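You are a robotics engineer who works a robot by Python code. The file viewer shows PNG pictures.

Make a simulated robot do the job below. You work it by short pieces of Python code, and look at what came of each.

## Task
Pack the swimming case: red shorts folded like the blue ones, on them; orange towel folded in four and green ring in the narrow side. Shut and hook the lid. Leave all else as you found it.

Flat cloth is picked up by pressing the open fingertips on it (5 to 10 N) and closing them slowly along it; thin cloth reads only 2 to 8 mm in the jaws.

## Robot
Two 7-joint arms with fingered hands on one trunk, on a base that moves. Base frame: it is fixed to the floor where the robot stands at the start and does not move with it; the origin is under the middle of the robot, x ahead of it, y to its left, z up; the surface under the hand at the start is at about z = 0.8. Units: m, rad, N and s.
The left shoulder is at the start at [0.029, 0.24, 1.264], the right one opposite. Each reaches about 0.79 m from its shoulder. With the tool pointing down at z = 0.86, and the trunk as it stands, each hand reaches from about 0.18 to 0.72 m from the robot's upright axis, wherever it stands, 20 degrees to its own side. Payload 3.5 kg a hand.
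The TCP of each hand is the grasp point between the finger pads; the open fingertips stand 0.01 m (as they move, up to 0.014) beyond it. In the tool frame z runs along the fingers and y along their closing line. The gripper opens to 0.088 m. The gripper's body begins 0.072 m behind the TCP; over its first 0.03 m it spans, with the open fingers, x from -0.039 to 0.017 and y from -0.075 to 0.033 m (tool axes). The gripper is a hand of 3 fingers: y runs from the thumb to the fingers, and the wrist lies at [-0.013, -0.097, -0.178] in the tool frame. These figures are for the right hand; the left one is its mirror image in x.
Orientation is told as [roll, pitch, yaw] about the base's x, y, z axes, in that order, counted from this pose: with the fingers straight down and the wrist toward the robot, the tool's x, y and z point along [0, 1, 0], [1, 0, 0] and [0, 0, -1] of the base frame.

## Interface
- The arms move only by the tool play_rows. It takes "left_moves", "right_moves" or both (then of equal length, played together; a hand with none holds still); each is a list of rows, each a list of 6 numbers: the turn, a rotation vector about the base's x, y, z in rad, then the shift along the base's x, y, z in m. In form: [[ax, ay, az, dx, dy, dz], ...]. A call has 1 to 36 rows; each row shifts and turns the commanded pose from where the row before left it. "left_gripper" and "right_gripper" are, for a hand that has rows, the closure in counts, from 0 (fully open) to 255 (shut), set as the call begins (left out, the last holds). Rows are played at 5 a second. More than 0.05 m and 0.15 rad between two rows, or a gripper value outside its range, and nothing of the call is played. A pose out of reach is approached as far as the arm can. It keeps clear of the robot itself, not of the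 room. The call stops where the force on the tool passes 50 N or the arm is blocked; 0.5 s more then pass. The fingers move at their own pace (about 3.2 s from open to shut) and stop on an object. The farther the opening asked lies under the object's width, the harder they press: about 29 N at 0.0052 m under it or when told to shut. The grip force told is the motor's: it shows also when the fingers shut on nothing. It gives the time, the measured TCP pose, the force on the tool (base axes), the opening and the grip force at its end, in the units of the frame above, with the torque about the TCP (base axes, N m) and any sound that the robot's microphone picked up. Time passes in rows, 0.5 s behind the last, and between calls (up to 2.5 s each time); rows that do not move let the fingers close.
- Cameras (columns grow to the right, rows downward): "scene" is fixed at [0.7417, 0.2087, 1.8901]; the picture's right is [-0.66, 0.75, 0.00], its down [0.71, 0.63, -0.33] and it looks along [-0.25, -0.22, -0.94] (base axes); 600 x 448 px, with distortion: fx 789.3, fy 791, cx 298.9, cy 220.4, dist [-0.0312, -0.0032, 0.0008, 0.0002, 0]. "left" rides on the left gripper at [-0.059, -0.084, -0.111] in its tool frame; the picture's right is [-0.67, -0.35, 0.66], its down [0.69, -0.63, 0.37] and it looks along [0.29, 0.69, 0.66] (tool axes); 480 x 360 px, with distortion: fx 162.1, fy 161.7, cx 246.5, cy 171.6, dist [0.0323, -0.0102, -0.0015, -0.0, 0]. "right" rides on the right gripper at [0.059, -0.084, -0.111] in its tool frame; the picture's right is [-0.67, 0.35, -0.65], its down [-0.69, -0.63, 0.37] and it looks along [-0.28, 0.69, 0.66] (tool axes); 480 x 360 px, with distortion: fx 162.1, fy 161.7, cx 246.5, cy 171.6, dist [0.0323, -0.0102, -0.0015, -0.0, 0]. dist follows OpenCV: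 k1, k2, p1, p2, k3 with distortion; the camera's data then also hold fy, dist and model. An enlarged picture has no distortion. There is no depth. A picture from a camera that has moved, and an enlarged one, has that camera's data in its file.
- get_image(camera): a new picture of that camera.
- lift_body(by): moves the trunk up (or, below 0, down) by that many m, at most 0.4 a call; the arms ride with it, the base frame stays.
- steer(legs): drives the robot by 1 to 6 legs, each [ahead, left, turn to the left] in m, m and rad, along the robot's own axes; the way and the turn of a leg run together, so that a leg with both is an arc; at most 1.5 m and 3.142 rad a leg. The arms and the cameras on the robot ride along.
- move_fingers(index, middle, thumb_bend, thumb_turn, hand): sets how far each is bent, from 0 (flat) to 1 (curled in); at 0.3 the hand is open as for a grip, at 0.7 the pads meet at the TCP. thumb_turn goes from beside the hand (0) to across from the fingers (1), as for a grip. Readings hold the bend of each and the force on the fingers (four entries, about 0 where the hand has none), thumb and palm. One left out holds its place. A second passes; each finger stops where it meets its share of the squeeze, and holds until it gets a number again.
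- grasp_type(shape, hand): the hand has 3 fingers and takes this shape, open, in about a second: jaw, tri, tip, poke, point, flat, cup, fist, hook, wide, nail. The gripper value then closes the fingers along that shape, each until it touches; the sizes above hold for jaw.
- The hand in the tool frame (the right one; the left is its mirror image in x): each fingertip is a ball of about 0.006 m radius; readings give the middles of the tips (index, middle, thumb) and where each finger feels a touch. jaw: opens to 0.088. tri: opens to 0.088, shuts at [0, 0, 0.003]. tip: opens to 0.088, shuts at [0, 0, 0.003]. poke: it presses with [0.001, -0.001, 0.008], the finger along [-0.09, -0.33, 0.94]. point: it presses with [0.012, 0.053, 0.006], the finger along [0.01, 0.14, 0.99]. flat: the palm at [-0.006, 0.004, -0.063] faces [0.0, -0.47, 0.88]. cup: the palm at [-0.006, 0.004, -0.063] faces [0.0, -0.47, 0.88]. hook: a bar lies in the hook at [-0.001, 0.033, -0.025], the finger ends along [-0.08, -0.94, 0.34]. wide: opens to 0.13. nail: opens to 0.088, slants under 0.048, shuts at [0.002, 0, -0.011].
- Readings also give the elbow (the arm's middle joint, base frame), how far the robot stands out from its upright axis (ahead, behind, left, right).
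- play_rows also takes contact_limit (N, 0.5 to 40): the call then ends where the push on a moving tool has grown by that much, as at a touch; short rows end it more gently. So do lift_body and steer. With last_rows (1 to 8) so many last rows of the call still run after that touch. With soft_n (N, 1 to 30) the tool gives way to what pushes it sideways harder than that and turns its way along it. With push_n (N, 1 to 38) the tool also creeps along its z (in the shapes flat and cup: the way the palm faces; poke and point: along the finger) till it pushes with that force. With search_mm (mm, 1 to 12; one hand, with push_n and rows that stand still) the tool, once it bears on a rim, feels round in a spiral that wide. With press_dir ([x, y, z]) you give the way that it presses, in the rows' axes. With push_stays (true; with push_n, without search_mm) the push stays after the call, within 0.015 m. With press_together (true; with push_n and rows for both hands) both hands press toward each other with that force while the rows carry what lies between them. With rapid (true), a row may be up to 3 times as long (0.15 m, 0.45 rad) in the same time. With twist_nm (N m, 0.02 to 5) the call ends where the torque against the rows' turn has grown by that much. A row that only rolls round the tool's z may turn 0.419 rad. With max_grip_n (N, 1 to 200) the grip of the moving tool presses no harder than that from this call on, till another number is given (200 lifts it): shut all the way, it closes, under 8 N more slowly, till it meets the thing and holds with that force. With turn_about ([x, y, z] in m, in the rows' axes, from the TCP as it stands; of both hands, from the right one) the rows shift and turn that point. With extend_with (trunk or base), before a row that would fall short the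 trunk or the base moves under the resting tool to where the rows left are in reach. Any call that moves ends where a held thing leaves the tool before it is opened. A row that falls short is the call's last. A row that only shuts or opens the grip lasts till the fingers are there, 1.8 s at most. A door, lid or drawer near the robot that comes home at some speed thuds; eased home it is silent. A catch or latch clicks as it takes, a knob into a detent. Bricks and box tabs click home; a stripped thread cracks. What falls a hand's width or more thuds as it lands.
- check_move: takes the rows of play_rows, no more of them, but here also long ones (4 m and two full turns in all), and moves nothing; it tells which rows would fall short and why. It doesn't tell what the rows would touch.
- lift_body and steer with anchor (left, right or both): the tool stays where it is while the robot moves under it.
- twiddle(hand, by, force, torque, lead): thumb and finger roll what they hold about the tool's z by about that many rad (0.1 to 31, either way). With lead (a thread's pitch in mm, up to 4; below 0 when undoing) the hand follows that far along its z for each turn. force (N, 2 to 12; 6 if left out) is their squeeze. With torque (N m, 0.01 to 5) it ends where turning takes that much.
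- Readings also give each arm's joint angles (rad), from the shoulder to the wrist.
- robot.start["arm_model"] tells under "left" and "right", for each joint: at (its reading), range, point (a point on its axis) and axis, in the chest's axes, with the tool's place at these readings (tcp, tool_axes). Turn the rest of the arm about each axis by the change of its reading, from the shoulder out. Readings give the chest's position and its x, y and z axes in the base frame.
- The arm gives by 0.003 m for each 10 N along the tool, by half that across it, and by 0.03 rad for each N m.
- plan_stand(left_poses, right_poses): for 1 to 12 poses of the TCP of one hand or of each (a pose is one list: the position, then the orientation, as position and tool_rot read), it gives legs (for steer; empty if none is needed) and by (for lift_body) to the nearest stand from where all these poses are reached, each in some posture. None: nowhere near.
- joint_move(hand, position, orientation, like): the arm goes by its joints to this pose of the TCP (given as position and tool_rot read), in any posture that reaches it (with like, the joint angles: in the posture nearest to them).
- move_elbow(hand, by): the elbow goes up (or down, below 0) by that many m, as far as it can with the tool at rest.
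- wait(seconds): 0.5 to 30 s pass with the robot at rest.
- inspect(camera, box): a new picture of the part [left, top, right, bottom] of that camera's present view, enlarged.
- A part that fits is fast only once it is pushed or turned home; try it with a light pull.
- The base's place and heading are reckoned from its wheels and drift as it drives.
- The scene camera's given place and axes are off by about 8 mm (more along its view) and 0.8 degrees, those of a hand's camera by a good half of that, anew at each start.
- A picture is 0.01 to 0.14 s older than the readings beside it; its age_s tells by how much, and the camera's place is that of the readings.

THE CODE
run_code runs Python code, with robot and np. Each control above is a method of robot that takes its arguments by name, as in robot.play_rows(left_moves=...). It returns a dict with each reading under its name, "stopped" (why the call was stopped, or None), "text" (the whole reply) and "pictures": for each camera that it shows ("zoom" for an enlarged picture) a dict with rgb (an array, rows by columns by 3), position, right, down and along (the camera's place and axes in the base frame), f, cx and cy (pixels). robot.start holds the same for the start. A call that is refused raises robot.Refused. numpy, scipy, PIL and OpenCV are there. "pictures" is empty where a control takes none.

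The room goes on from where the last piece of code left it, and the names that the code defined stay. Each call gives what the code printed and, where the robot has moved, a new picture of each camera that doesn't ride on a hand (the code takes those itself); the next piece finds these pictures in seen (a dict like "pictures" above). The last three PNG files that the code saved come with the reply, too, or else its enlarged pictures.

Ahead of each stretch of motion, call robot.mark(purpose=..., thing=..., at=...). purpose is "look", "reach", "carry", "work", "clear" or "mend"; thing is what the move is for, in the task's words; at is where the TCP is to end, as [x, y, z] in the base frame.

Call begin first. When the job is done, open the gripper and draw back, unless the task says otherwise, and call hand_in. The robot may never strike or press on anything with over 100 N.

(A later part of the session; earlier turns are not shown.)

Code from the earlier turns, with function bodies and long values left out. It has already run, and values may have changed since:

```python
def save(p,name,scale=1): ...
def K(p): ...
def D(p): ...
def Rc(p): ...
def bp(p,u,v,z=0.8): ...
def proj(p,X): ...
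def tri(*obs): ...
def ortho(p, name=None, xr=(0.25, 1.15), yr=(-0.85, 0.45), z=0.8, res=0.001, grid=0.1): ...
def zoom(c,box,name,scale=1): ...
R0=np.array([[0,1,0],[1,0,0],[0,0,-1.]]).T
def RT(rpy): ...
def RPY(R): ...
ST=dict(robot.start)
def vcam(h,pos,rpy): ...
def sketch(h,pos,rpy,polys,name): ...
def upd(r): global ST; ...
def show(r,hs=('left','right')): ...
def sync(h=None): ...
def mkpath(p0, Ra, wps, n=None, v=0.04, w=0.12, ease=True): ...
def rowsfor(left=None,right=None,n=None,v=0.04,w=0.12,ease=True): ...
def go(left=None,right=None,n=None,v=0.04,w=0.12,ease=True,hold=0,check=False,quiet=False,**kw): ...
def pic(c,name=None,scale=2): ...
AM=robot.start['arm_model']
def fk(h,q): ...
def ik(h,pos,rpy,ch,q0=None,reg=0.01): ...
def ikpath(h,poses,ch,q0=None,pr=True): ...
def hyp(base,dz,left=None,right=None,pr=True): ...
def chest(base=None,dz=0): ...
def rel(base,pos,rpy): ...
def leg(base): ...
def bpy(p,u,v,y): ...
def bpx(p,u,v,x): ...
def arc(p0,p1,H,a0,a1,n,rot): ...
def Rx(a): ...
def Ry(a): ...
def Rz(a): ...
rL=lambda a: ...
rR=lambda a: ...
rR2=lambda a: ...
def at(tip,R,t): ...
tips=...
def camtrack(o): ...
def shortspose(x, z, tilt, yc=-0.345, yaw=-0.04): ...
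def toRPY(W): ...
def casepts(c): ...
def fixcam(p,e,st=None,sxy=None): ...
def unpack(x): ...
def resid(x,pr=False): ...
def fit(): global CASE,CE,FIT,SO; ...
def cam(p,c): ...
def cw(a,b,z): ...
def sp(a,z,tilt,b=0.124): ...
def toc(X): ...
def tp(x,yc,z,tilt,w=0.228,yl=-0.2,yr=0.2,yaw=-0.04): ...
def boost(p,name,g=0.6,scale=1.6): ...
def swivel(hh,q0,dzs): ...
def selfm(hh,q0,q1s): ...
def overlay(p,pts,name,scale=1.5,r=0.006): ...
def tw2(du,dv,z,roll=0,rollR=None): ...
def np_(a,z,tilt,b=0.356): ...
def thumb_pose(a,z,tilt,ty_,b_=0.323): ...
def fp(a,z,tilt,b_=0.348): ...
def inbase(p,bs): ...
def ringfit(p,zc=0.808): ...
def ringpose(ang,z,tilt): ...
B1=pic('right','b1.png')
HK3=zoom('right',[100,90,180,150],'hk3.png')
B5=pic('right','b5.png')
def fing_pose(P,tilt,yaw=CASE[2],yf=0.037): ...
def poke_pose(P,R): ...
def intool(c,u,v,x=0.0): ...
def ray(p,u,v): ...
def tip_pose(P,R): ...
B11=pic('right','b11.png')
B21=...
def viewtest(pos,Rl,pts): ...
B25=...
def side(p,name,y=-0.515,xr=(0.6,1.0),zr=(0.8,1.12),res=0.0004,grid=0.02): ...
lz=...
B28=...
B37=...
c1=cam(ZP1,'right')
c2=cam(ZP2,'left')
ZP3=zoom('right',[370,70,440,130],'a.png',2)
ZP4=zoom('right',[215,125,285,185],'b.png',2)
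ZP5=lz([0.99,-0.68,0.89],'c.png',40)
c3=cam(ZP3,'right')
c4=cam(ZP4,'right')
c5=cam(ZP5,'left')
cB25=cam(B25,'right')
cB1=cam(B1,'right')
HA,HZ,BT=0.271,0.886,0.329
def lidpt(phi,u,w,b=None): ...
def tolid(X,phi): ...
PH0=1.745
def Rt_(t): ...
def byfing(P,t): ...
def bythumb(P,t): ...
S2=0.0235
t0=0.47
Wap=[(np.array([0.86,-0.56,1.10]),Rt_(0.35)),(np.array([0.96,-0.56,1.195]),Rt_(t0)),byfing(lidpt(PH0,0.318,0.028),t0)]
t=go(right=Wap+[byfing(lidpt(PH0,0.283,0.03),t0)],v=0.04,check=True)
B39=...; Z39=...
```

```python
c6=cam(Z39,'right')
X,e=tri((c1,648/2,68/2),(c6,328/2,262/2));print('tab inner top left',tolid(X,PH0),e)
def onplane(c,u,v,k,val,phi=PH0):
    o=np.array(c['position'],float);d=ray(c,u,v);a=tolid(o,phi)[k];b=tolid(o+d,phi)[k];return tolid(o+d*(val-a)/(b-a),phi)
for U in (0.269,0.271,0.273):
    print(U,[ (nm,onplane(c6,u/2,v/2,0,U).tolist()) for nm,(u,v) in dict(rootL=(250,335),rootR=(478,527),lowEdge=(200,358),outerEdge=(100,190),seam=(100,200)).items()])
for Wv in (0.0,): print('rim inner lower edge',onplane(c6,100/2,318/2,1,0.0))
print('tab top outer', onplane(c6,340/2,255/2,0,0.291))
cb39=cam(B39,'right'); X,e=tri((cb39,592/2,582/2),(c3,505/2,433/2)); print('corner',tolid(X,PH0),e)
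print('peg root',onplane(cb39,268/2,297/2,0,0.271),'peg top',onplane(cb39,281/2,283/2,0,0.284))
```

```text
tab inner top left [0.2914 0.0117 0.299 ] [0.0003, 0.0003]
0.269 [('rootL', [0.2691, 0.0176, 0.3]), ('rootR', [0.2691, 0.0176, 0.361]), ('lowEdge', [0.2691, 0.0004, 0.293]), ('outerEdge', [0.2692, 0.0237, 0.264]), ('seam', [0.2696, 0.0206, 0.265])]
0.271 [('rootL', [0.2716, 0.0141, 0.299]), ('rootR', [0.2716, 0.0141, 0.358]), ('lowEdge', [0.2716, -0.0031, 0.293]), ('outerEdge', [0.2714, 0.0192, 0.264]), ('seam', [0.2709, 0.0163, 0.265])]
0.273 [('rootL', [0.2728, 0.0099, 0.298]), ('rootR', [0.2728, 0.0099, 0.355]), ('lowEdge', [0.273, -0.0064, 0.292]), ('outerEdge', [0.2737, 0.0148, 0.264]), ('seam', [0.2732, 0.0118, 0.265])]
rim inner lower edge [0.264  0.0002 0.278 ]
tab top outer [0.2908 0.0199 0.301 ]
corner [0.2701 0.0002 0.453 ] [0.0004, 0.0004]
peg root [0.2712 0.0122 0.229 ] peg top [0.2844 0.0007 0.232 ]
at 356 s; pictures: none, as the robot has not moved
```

```python
def byfing(P,t,s2): R=Rt_(t); return (P-R@np.array([-0.002,s2,0.003]),R)
def bythumb(P,t,s2): R=Rt_(t); return (P-R@np.array([0,-s2,0.002]),R)
W0=[byfing(lidpt(PH0,0.281,0.031),0.47,0.0235)]
W1=[byfing(lidpt(1.68,0.282,0.0275),0.38,0.021),byfing(lidpt(1.60,0.284,0.0275),0.26,0.019),byfing(lidpt(1.52,0.285,0.0275),0.17,0.019),byfing(lidpt(1.42,0.284,0.0275),0.19,0.019),bythumb(lidpt(1.27,0.282,0.007),0.26,0.019),bythumb(lidpt(1.15,0.282,0.007),0.34,0.019)]
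def tl_(ph): return 0.34+(1.15-ph)/1.15*(1.12-0.34)
W2=[bythumb(lidpt(ph,0.282,0.007),tl_(ph),0.019) for ph in np.linspace(1.05,0.15,10)]
W3=[bythumb(lidpt(ph,0.282,0.007),tl_(ph),0.019) for ph in (0.07,0.0)]
t=go(right=W0+W1+W2+W3,v=0.03,check=True)
ch=chest(); q=np.array(ST['right_joint angles'])
_=ikpath('right',[W1[-1],W2[3],W2[6],W2[-1],W3[-1]],ch,q)
```

```text
every row is in reach
right fingertips at the last pose, as now bent (base frame): [[0.723, -0.545, 0.93], [0.722, -0.559, 0.93], [0.701, -0.549, 0.886]]
right [ 0.89 -0.56  1.15] q [ 1.73  1.81 -1.44  1.68  1.43 -1.15  1.28] err 0.000 0.00 elbow [ 0.51 -0.73  1.26] wrist [ 0.74 -0.56  1.29]
right [ 0.8  -0.55  1.1 ] q [ 1.65  2.09 -1.64  2.3   0.7  -1.14  1.98] err 0.000 0.00 elbow [ 0.43 -0.77  1.25] wrist [ 0.62 -0.56  1.19]
right [ 0.74 -0.55  1.03] q [ 2.09  2.1  -2.52  2.46  0.07 -1.44  2.46] err 0.004 0.01 elbow [ 0.43 -0.78  1.22] wrist [ 0.55 -0.56  1.08]
right [ 0.71 -0.55  0.95] q [ 0.42  1.69 -1.21  2.39 -0.07 -2.05  2.95] err 0.000 0.00 elbow [ 0.49 -0.76  1.16] wrist [ 0.51 -0.55  0.96]
right [ 0.71 -0.55  0.91] q [ 0.23  1.49 -1.1   2.22 -0.26 -2.11  2.95] err 0.000 0.00 elbow [ 0.48 -0.76  1.1 ] wrist [ 0.51 -0.55  0.9 ]
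at 356 s; pictures: scene
```

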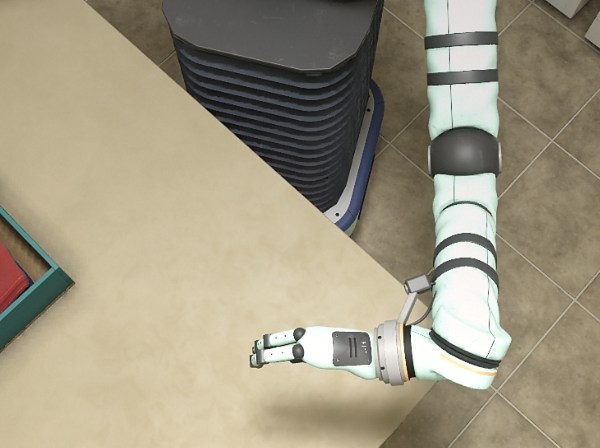

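```python
r=go(right=W0,n=4); print([tolid(x,PH0).tolist() for x in tips('right')])
robot.mark(purpose='work',thing='lid',at=list(W3[-1][0]))
r=go(right=W1,v=0.016,w=0.06,right_gripper=177); print([tolid(x,1.15).tolist() for x in tips('right')],r['right_elbow'],r['right_joint angles'],r.get('right_touch'))
B40=pic('right','b40.png')
ZL40=lz(list(lidpt(1.15,0.27,0.01)),'a.png',40)
```

```text
t 357.5 stopped None
right pos [1.0417, -0.5631, 1.1485] rot [0.002, -0.466, -0.049] F [0.3, 0.4, 1.3] w 0.0347 g 0.0 ff [0.1, 0.0, 0.0, 0.1, 0.0, 0.0]
right joints allow a turn about the tool's z of [0.873, -0.175]
[[0.28, 0.033, 0.322], [0.28, 0.033, 0.336], [0.2508, -0.0056, 0.327]]
t 360.6 stopped None
right pos [0.8926, -0.5579, 1.1537] rot [-0.004, -0.342, -0.049] F [0.4, 0.1, 0.0] w 0.028 g 0.0 ff [0.0, 0.1, 0.0, 0.0, 0.0, 0.1]
right joints allow a turn about the tool's z of [1.396, -1.92]
[[0.2773, 0.0463, 0.324], [0.2763, 0.0437, 0.338], [0.2809, 0.0063, 0.329]] [0.503, -0.727, 1.259] [1.768, 1.815, -1.484, 1.688, 1.428, -1.145, 1.283] None
at 361 s; pictures: scene, b40.png, a.png
```

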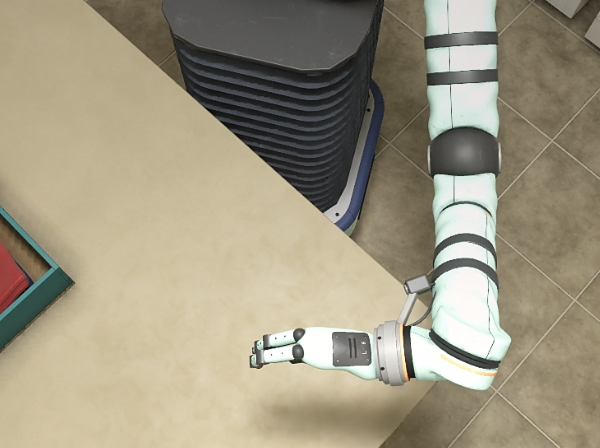

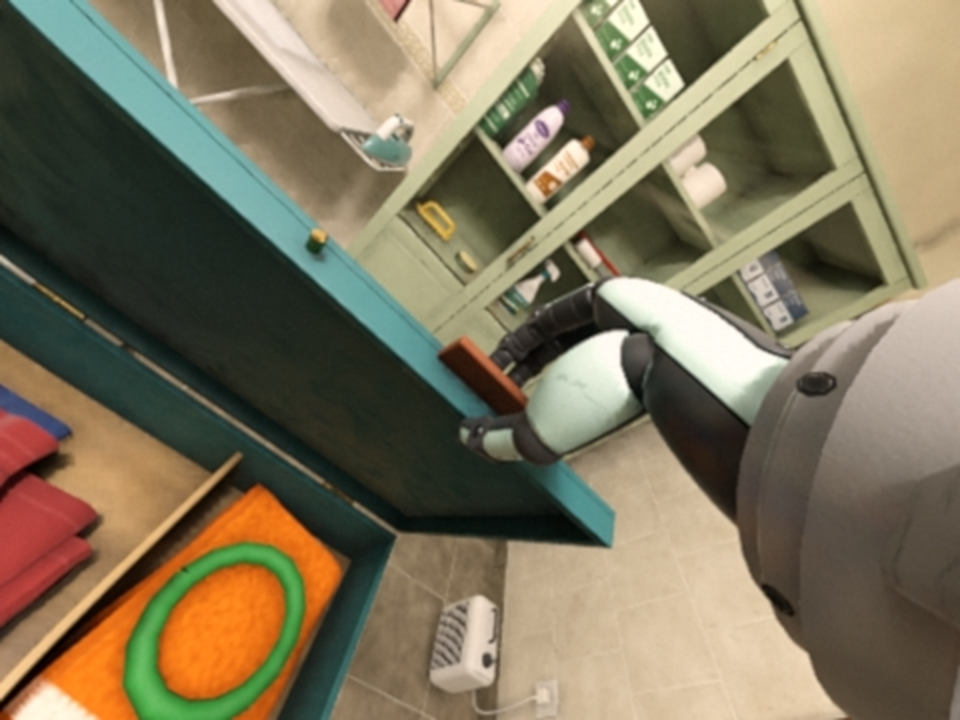

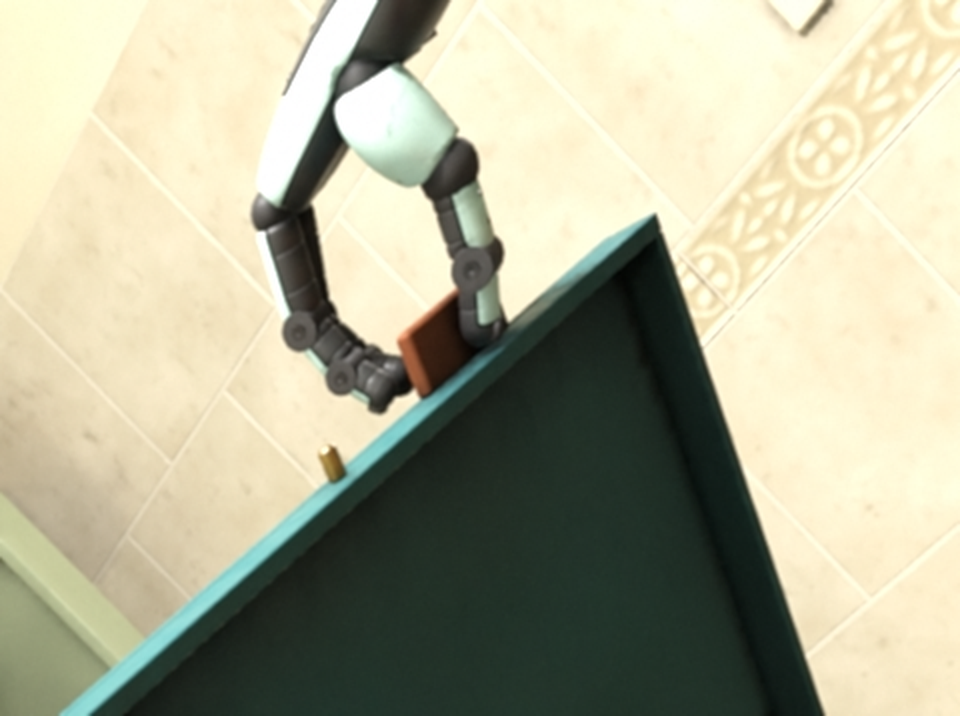

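```python
t=go(right=W2,v=0.022,w=0.07,check=True)
if 'every row' in t:
    r=go(right=W2,v=0.022,w=0.07); print([tolid(x,0.15).tolist() for x in tips('right')],r['right_elbow'],r['right_joint angles'],r.get('right_touch'))
    B41=pic('right','b41.png')
    ZL41=lz(list(lidpt(0.1,0.27,0.0)),'a.png',44)
```

```text
every row is in reach
right fingertips at the last pose, as now bent (base frame): [[0.728, -0.545, 0.966], [0.727, -0.559, 0.966], [0.706, -0.549, 0.932]]
t 364.4 stopped None
right pos [0.7142, -0.5496, 0.951] rot [0.004, -1.021, -0.051] F [0.6, 2.5, -0.7] w 0.0275 g 0.0 ff [0.0, 0.0, 0.1, 0.0, 1.6, 0.1]
right_touch [None, None, [-0.0003, -0.0156, -0.0021]]
right joints allow a turn about the tool's z of [0.0, -2.618]
[[0.2669, 0.0396, 0.324], [0.2659, 0.0397, 0.338], [0.2819, 0.0049, 0.329]] [0.497, -0.754, 1.168] [0.583, 1.695, -1.41, 2.388, -0.038, -2.108, 3.018] [None, None, [-0.0003, -0.0156, -0.0021]]
at 364 s; pictures: scene, b41.png, a.png
```

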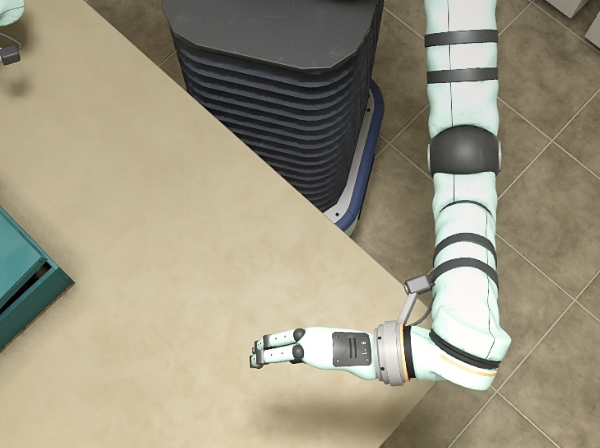

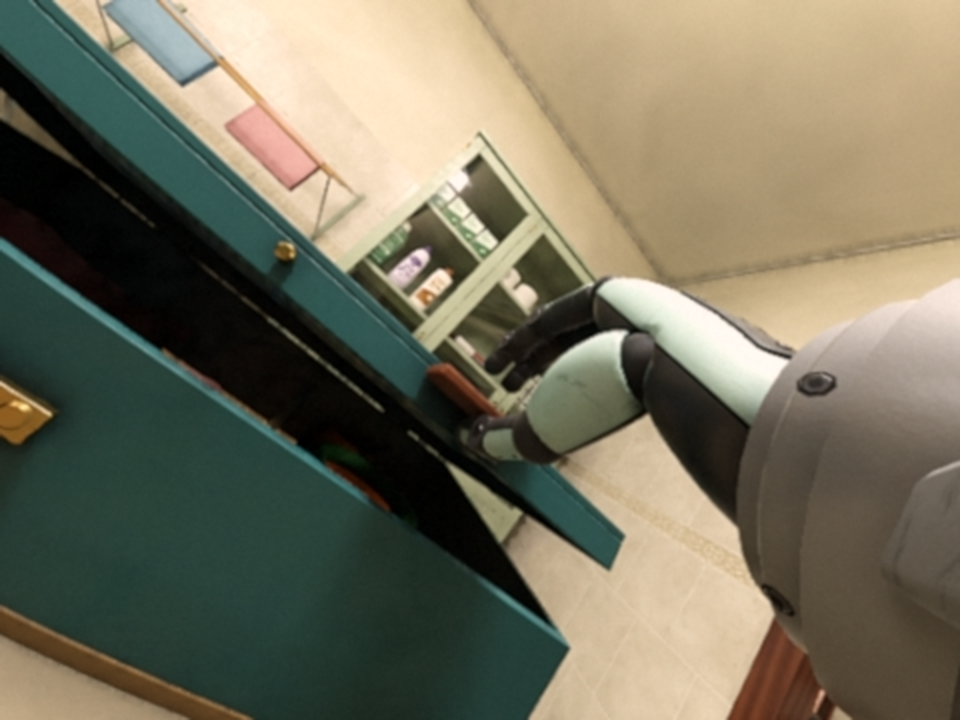

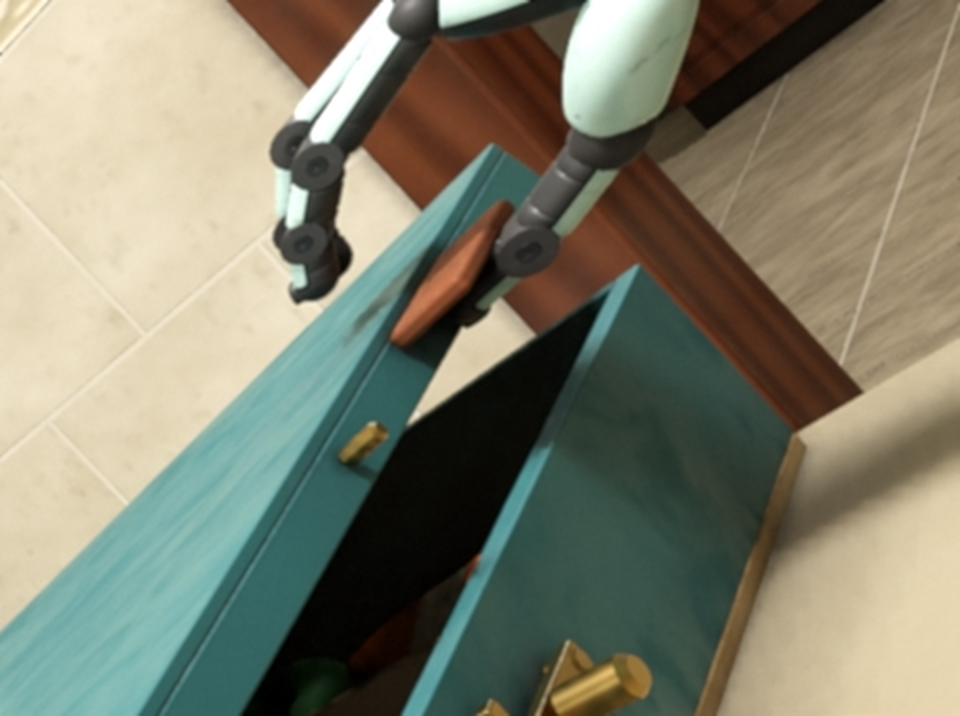

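```python
W3=[bythumb(lidpt(0.07,0.282,0.007),1.06,0.019),bythumb(lidpt(0.0,0.282,0.006),1.1,0.019),bythumb(lidpt(0.0,0.283,-0.002),1.1,0.019)]
W4=[bythumb(lidpt(0.0,0.305,-0.006,0.32),1.08,0.019),bythumb(lidpt(0.0,0.325,-0.012,0.285),1.05,0.019)]
t=go(right=W3+W4,v=0.015,check=True)
if 'every row' in t:
    r=go(right=W3,n=9); print([tolid(x,0).tolist() for x in tips('right')],r['right_elbow'],r['right_joint angles'],r.get('right_touch'))
    print([l for l in r['text'].split('\n') if 'sound' in l.lower() or 'hear' in l.lower()])
    B42=pic('right','b42.png')
    ZL42=lz(list(lidpt(0.0,0.27,-0.01,0.27)),'a.png',40)
```

```text
every row is in reach
right fingertips at the last pose, as now bent (base frame): [[0.682, -0.499, 0.905], [0.681, -0.513, 0.905], [0.661, -0.503, 0.872]]
t 367.3 stopped None
right pos [0.7088, -0.5498, 0.8999] rot [0.003, -1.096, -0.052] F [-0.2, 1.3, -0.1] w 0.027 g 0.0 ff [0.1, 0.1, 0.0, 0.0, 0.0, 0.0]
right joints allow a turn about the tool's z of [2.269, -1.92]
heard thud
[[0.265, 0.029, 0.324], [0.264, 0.029, 0.338], [0.282, -0.006, 0.329]] [0.485, -0.758, 1.0981] [0.302, 1.487, -1.199, 2.208, -0.22, -2.136, 3.0] None
['heard: thud']
at 367 s; pictures: scene, b42.png, a.png
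```

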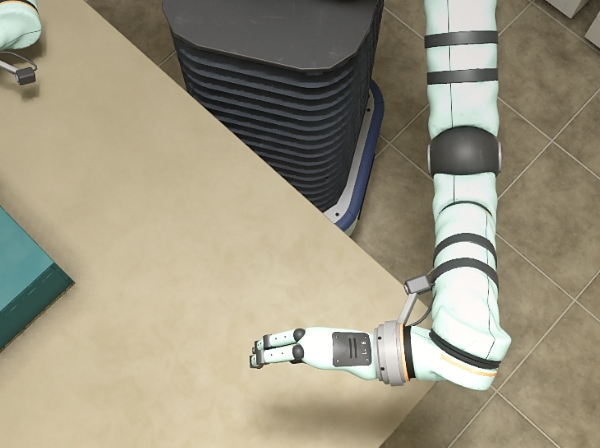

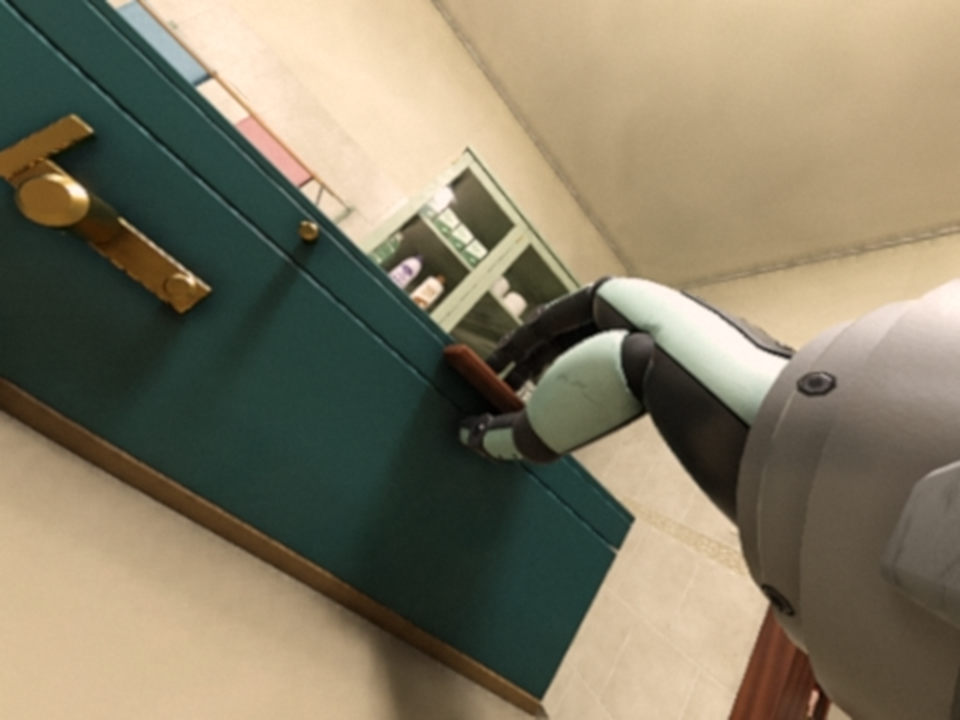

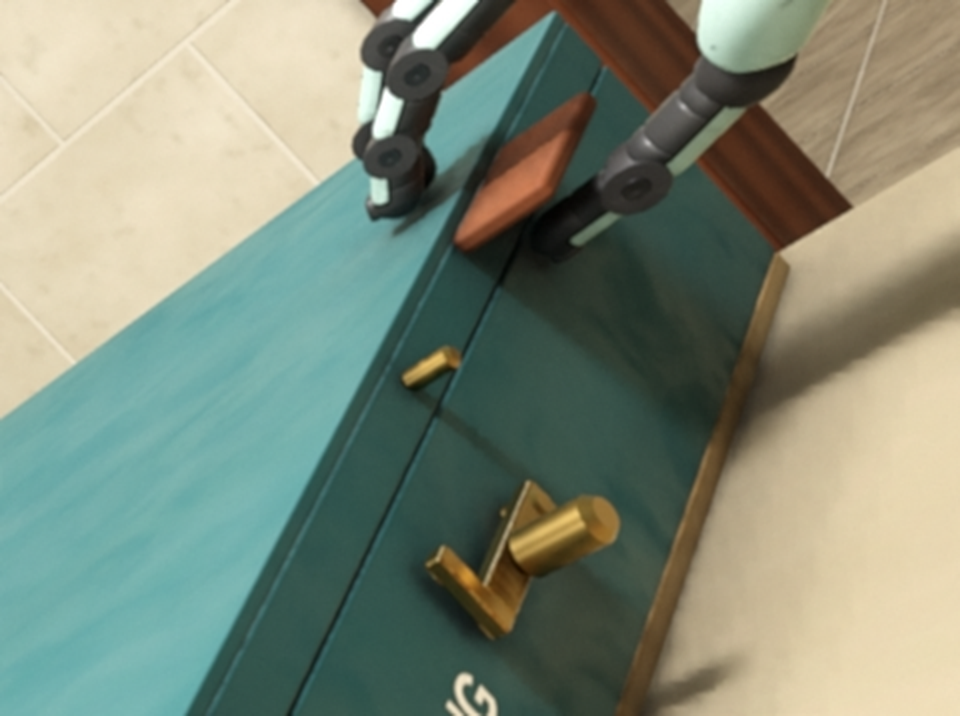

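```python
ZH=zoom('right',[0,45,170,175],'zh.png',2)
save(HK3,'hk3.png',2)
```

```text
at 367 s; pictures: zh.png, hk3.png
```

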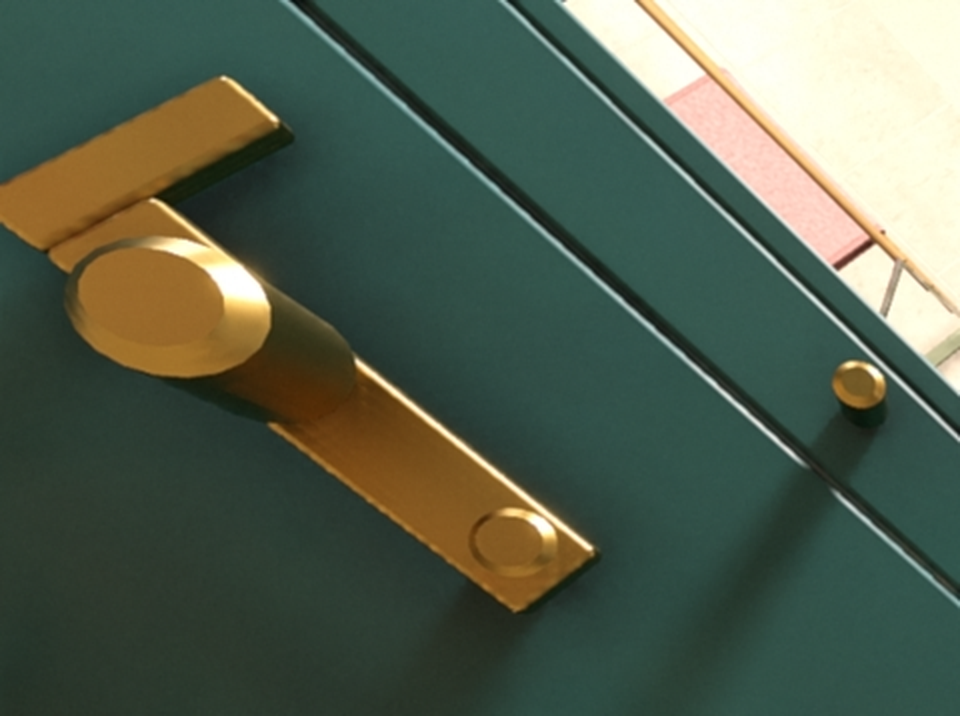

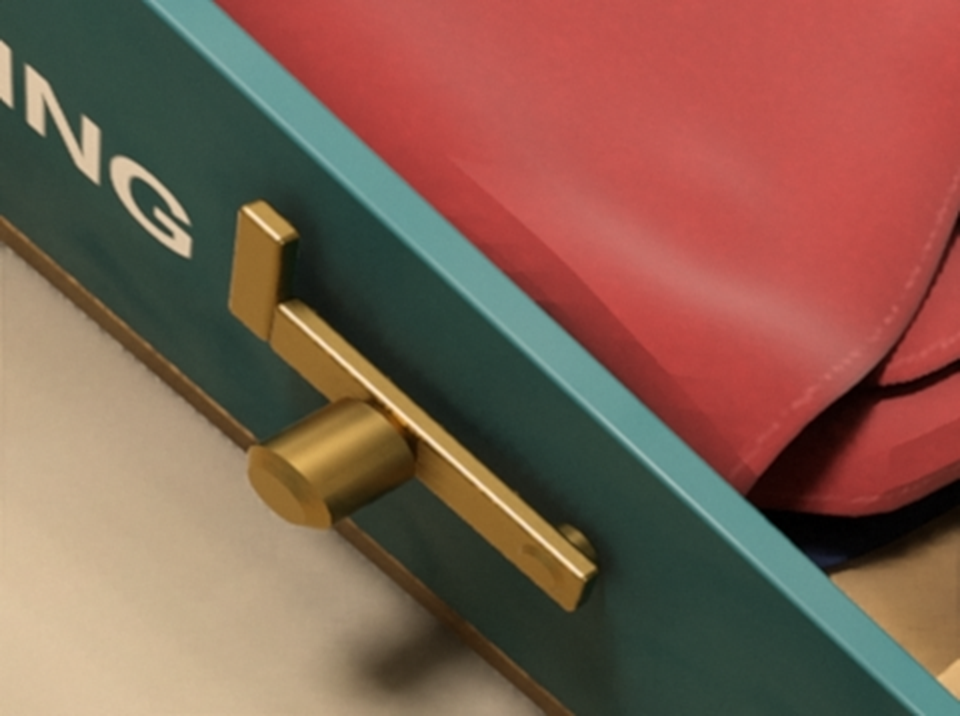

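```python
ca=cam(ZH,'right');cb=cam(HK3,'right');cl=cam(ZL42,'left')
F={}
for nm,pa,pb,pl in (('knob',(150,296),(284,490),(604,520)),('pivot',(513,542),(541,557),None),('noseR',(281,124),(279,245),(446,548)),('noseL',(222,76),(240,208),(438,566)),('endTop',(596,550),(586,579),(530,482)),('endBot',(517,612),(570,611),None),('inner',(155,198),(281,305),None)):
    X,e=tri((ca,pa[0]/2,pa[1]/2),(cb,pb[0]/2,pb[1]/2)); F[nm]=X
    s=''
    if pl: X2,e2=tri((ca,pa[0]/2,pa[1]/2),(cl,pl[0]/2,pl[1]/2)); s=(np.round(np.array(toc(X2)),4),e2)
    print(nm,np.round(X,4),np.round(toc(X),4),e,s)
X,e=tri((ca,858/2,383/2),(cl,452/2,358/2)); F['peg']=X; print('peg',np.round(X,4),toc(X),e)
d=np.array(ca['position'])-F['knob']; print(np.linalg.norm(d))
def ona(c,u,v,aval):
    o=np.array(c['position'],float);d=ray(c,u,v);n=Rz(CASE[2])[:,0];p0=cw(aval,0,0)
    return o+d*((p0-o)@n)/(d@n)
for uv in ((66,300),(271,312),(165,236),(175,377)): print(np.round(ona(ca,uv[0]/2,uv[1]/2,toc(F['knob'])[0]+0.002),4))
```

```text
knob [ 0.6927 -0.4122  0.8548] [-0.027  0.193  0.855] [0.0008, 0.0008] (array([-0.026,  0.19 ,  0.854]), [0.0011, 0.0011])
pivot [ 0.7094 -0.4387  0.8555] [-0.009  0.218  0.855] [0.0, 0.0] 
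noseR [ 0.7104 -0.3942  0.8742] [-0.01   0.174  0.874] [0.0003, 0.0003] (array([-0.008,  0.172,  0.873]), [0.0013, 0.0013])
noseL [ 0.7109 -0.388   0.874 ] [-0.01   0.168  0.874] [0.0004, 0.0004] (array([-0.007,  0.165,  0.873]), [0.0014, 0.0014])
endTop [ 0.7086 -0.4452  0.8605] [-0.009  0.225  0.86 ] [0.0005, 0.0005] (array([-0.008,  0.223,  0.859]), [0.0013, 0.0013])
endBot [ 0.7084 -0.4452  0.8498] [-0.01   0.225  0.85 ] [0.0003, 0.0003] 
inner [ 0.711  -0.3947  0.8603] [-0.009  0.174  0.86 ] [0.0006, 0.0006] 
peg [ 0.706  -0.4481  0.8956] [-0.012  0.228  0.896] [0.0014, 0.0014]
0.14318314808301305
[ 0.6947 -0.4075  0.8501]
[ 0.6943 -0.4161  0.86  ]
[ 0.6947 -0.4069  0.8594]
[ 0.6942 -0.4166  0.8504]
at 367 s; pictures: none, as the robot has not moved
```

```python
B0,Z0h,RK=0.218,0.8555,0.0265
def knobth(th,off=0.0135,a=-0.0205):
    return cw(a,B0-RK*np.cos(th)-off*np.sin(th),Z0h+RK*np.sin(th)-off*np.cos(th))
def thp(P,t,yaw=0.0,s2=0.05):
    R=Rz(CASE[2]+yaw)@Ry(-t)@R0; return (P-R@np.array([0,-s2,0.001]),R)
for yaw in (0.0,0.2):
    WA=[thp(cw(-0.04,0.32,0.872),1.1,0,0.026),thp(cw(-0.052,0.26,0.848),1.1,yaw*0.6,0.04),thp(cw(-0.045,0.20,0.834),1.1,yaw),thp(knobth(0,0.021),1.1,yaw)]
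    WB=[thp(knobth(th),1.1,yaw) for th in np.linspace(0,1.65,12)]
    print(yaw); t=go(right=WA+WB,v=0.02,check=True)
    _=ikpath('right',[WA[1],WA[-1],WB[-1]],chest(),np.array(ST['right_joint angles']))
```

```text
0.0
every row is in reach
right fingertips at the last pose, as now bent (base frame): [[0.732, -0.423, 0.942], [0.731, -0.437, 0.942], [0.714, -0.428, 0.907]]
right [ 0.68 -0.48  0.88] q [ 0.36  1.24 -1.22  2.21 -0.22 -2.27  2.84] err 0.000 0.00 elbow [ 0.49 -0.73  1.03] wrist [ 0.48 -0.48  0.88]
right [ 0.72 -0.41  0.88] q [ 0.55  1.06 -1.23  2.06 -0.16 -2.22  2.71] err 0.000 0.00 elbow [ 0.53 -0.67  1.  ] wrist [ 0.52 -0.42  0.87]
right [ 0.72 -0.43  0.93] q [ 0.55  1.19 -1.17  2.23 -0.09 -2.23  2.66] err 0.000 0.00 elbow [ 0.53 -0.7   1.03] wrist [ 0.52 -0.43  0.92]
0.2
every row is in reach
right fingertips at the last pose, as now bent (base frame): [[0.731, -0.417, 0.942], [0.733, -0.43, 0.942], [0.714, -0.424, 0.907]]
right [ 0.68 -0.48  0.88] q [ 0.4   1.31 -1.3   2.21 -0.33 -2.15  2.86] err 0.000 0.00 elbow [ 0.5  -0.73  1.05] wrist [ 0.48 -0.5   0.88]
right [ 0.72 -0.41  0.88] q [ 0.6   1.18 -1.35  2.08 -0.33 -2.    2.74] err 0.000 0.00 elbow [ 0.53 -0.69  1.03] wrist [ 0.52 -0.45  0.87]
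right [ 0.72 -0.42  0.93] q [ 0.61  1.33 -1.31  2.25 -0.27 -1.99  2.7 ] err 0.000 0.00 elbow [ 0.53 -0.71  1.07] wrist [ 0.52 -0.47  0.92]
at 367 s; pictures: scene
```

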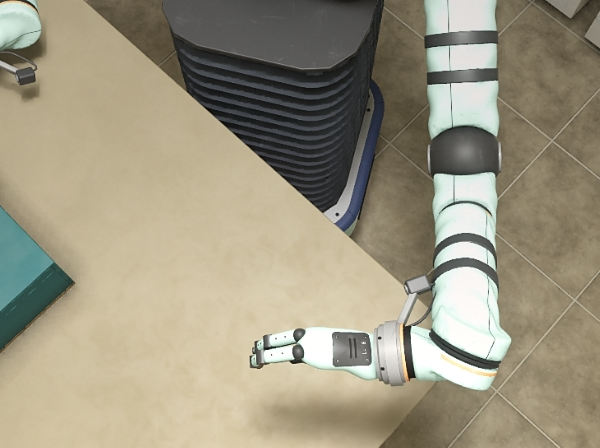

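```python
TT=1.08
WA=[thp(cw(-0.04,0.32,0.872),1.1,0,0.026),thp(cw(-0.054,0.26,0.850),TT,0,0.04),thp(cw(-0.045,0.20,0.837),TT),thp(knobth(0,0.019),TT)]
robot.mark(purpose='reach',thing='hook',at=list(WA[-1][0]))
t=go(right=WA,n=13,check=True)
if 'every row' in t:
    r=go(right=WA,n=13,right_gripper=0); print([toc(x).tolist() for x in tips('right')],r['right_elbow'],r['right_fingertips'],r.get('right_touch'))
    B43=pic('right','b43.png'); Z43=zoom('right',[160,180,290,280],'z43.png',2)
    ZL43=lz(list(cw(-0.02,0.2,0.87)),'a.png',40)
```

```text
every row is in reach
right fingertips at the last pose, as now bent (base frame): [[0.734, -0.408, 0.895], [0.733, -0.422, 0.895], [0.715, -0.412, 0.86]]
t 370.4 stopped None
right pos [0.722, -0.4124, 0.8799] rot [0.002, -1.082, -0.052] F [-0.3, 1.3, 0.1] w 0.0813 g 0.0 ff [0.1, 0.0, 0.1, 0.1, 0.3, 0.0]
right joints allow a turn about the tool's z of [1.571, -5.585]
[[0.027, 0.186, 0.922], [0.029, 0.201, 0.922], [-0.02, 0.191, 0.835]] [0.496, -0.685, 0.978] [[0.0054, 0.0487, 0.0021], [-0.0091, 0.0501, 0.0036], [0.0006, -0.0499, 0.0011]] None
at 371 s; pictures: scene, b43.png, z43.png, a.png
```

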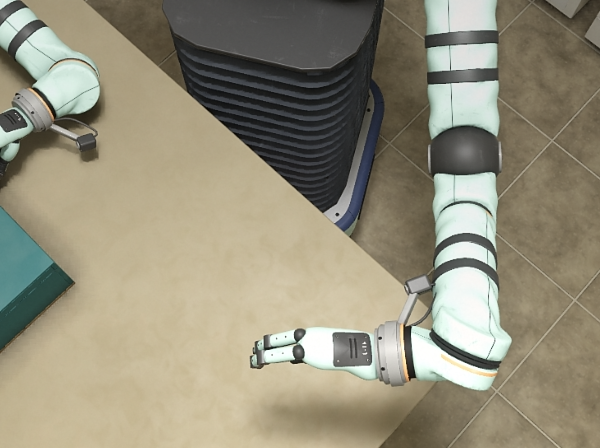

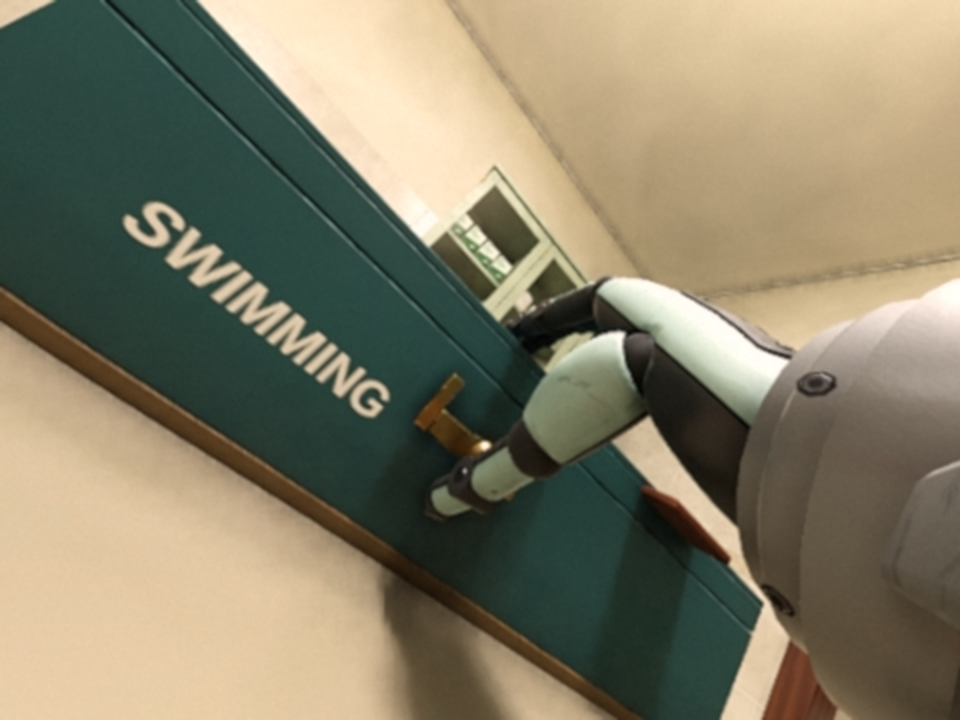

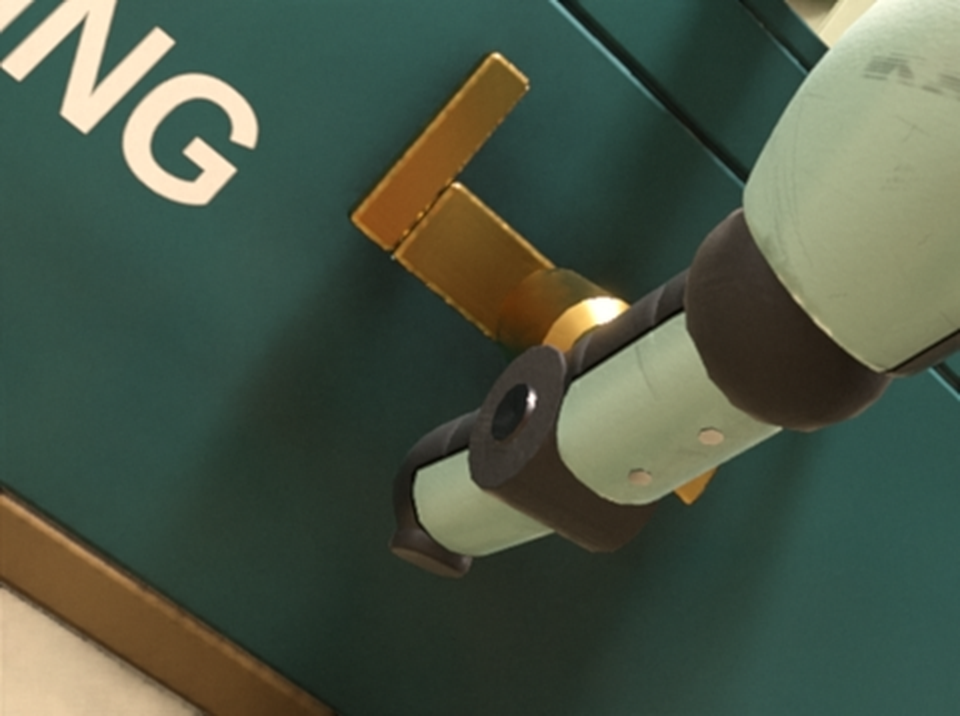

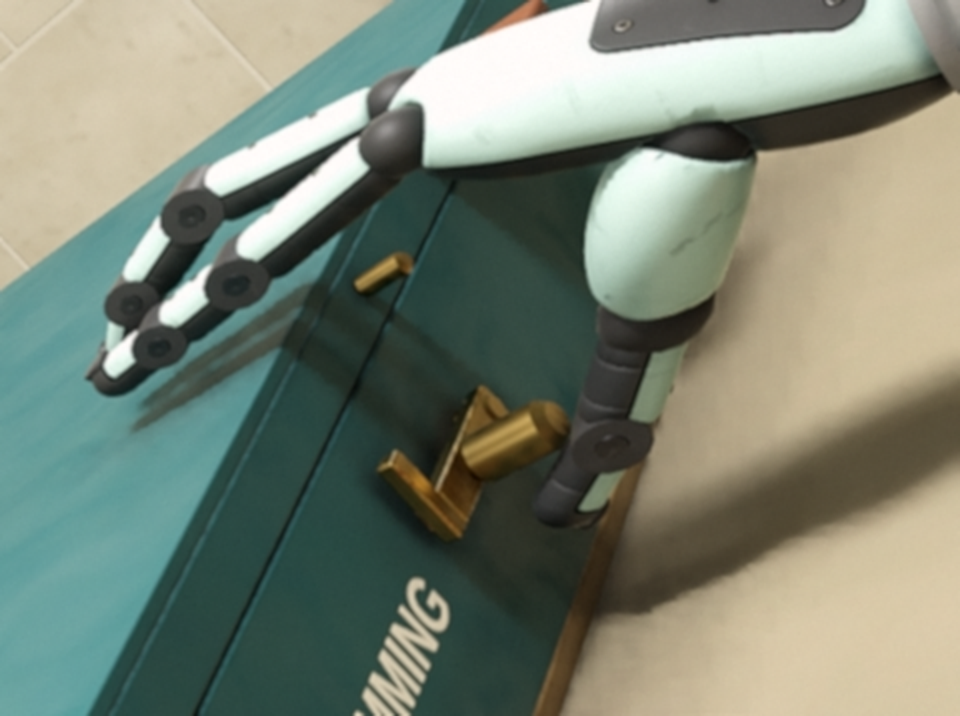

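```python
def knob2(th,a=-0.0198):
    return cw(a,B0-RK*np.cos(th)-0.0136*np.sin(th),Z0h+RK*np.sin(th)-0.018*np.cos(th)-0.002)
WB=[thp(knob2(th),TT) for th in np.linspace(0.15,1.38,8)]
robot.mark(purpose='work',thing='hook',at=list(thp(knob2(1.6),TT)[0]))
r=go(right=WB,n=12,contact_limit=8); print([toc(x).tolist() for x in tips('right')],r.get('right_touch'))
B44=pic('right','b44.png'); Z44=zoom('right',[160,180,290,280],'z44.png',2)
ZL44=lz(list(cw(-0.02,0.2,0.88)),'a.png',40)
```

```text
t 374.2 stopped None
right pos [0.7224, -0.4197, 0.9192] rot [0.003, -1.08, -0.056] F [0.1, 3.4, -0.4] w 0.0878 g 0.1 ff [0.0, 0.1, 0.1, 0.1, 1.1, 0.1]
right_touch [None, None, [-0.0016, -0.0498, -0.0036]]
right joints allow a turn about the tool's z of [1.745, -5.411]
[[0.028, 0.194, 0.961], [0.03, 0.208, 0.962], [-0.02, 0.198, 0.873]] [None, None, [-0.0016, -0.0498, -0.0036]]
at 375 s; pictures: scene, b44.png, z44.png, a.png
```

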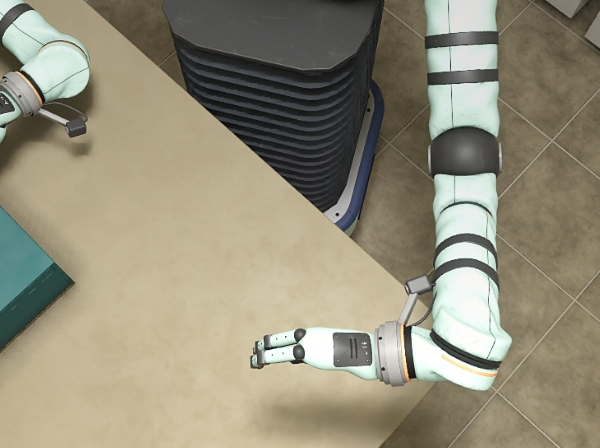

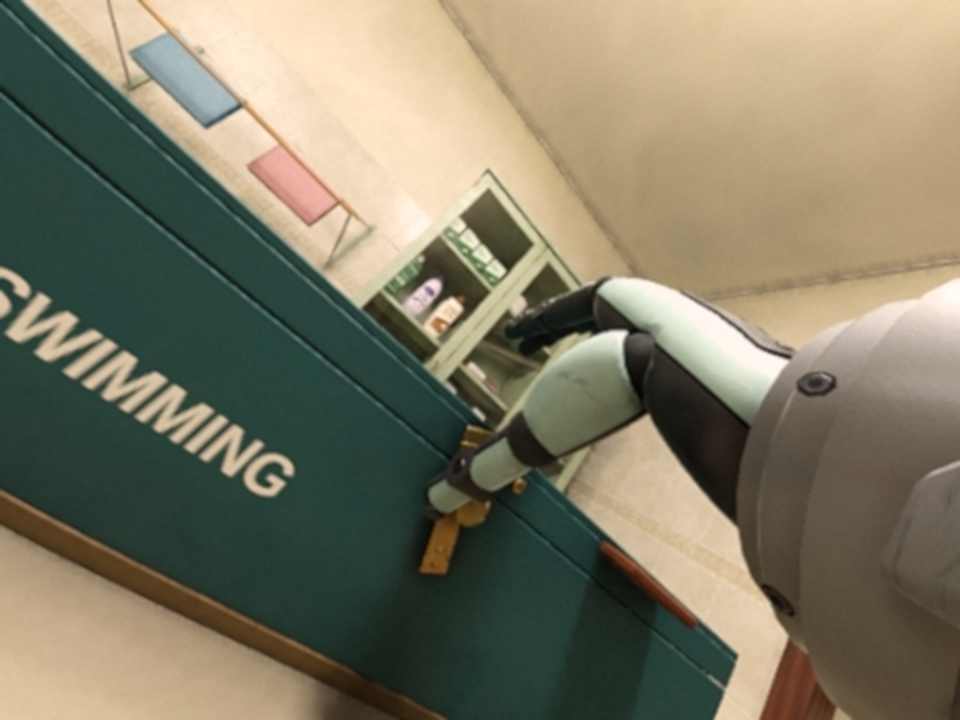

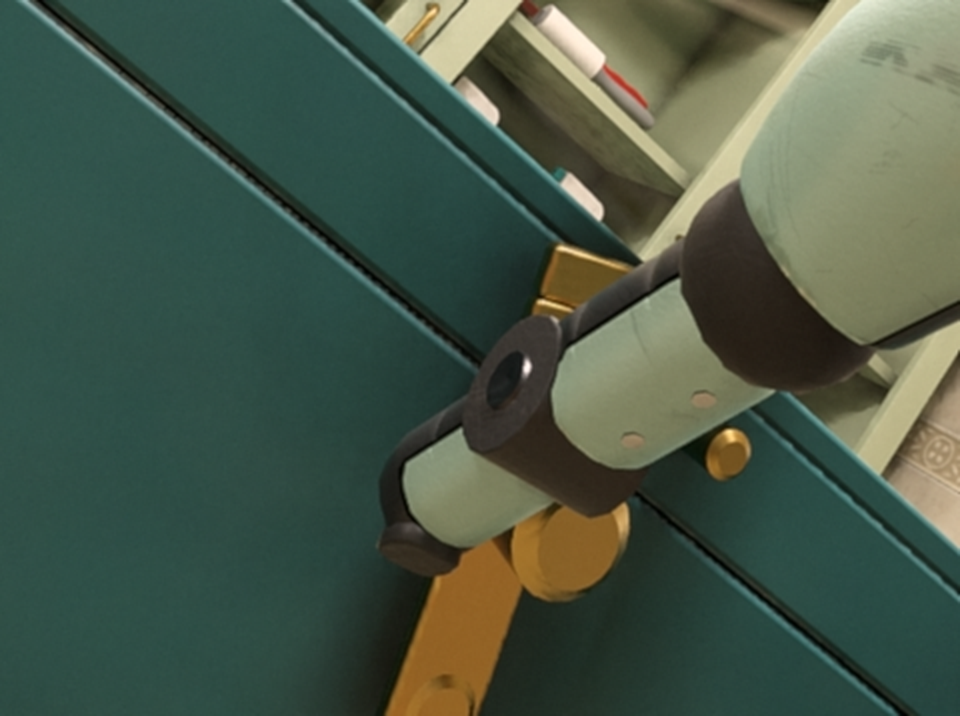

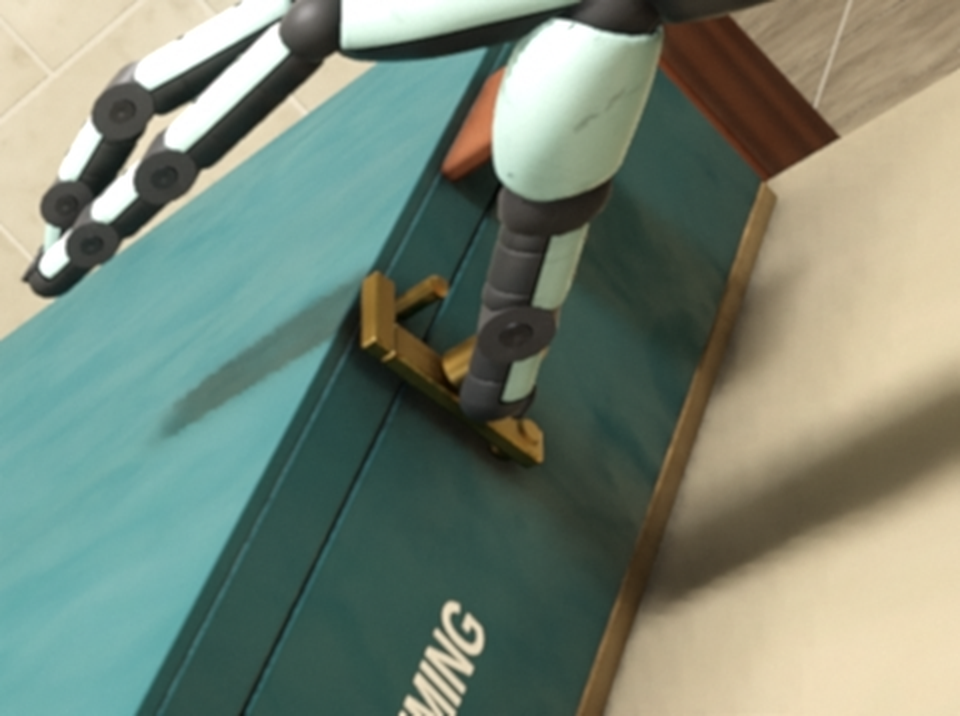

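```python
def hookang(c,p,q):
    A=toc(ona(c,p[0]/2,p[1]/2,-0.0095));Bq=toc(ona(c,q[0]/2,q[1]/2,-0.0095)); a_=ona(c,p[0]/2,p[1]/2,-0.0095);b_=ona(c,q[0]/2,q[1]/2,-0.0095)
    d=b_-a_; return A,Bq,np.degrees(np.arctan2(d[2],d@Rz(CASE[2])[:,1]))
c=cam(Z44,'right'); print(hookang(c,(388,716),(555,245)))
WC=[thp(knob2(1.52),TT),thp(knob2(1.72),TT)]
r=go(right=WC,n=6,ease=False,contact_limit=5); print([toc(x).tolist() for x in tips('right')],r.get('right_touch'))
Z45=zoom('right',[160,180,290,300],'z45.png',2)
ZL45=lz(list(cw(-0.02,0.2,0.88)),'a.png',40)
```

```text
(array([-0.01 ,  0.214,  0.852]), array([-0.01 ,  0.195,  0.902]), np.float64(68.86306846790853))
t 376.6 stopped None
right pos [0.7217, -0.4288, 0.9253] rot [0.005, -1.082, -0.056] F [-0.4, 3.1, -0.5] w 0.0786 g 0.0 ff [0.1, 0.0, 0.0, 0.1, 1.5, 0.0]
right_touch [None, None, [-0.0042, -0.0474, 0.0019]]
right joints allow a turn about the tool's z of [1.745, -5.411]
[[0.028, 0.203, 0.967], [0.03, 0.217, 0.968], [-0.018, 0.205, 0.884]] [None, None, [-0.0042, -0.0474, 0.0019]]
at 377 s; pictures: scene, z45.png, a.png
```

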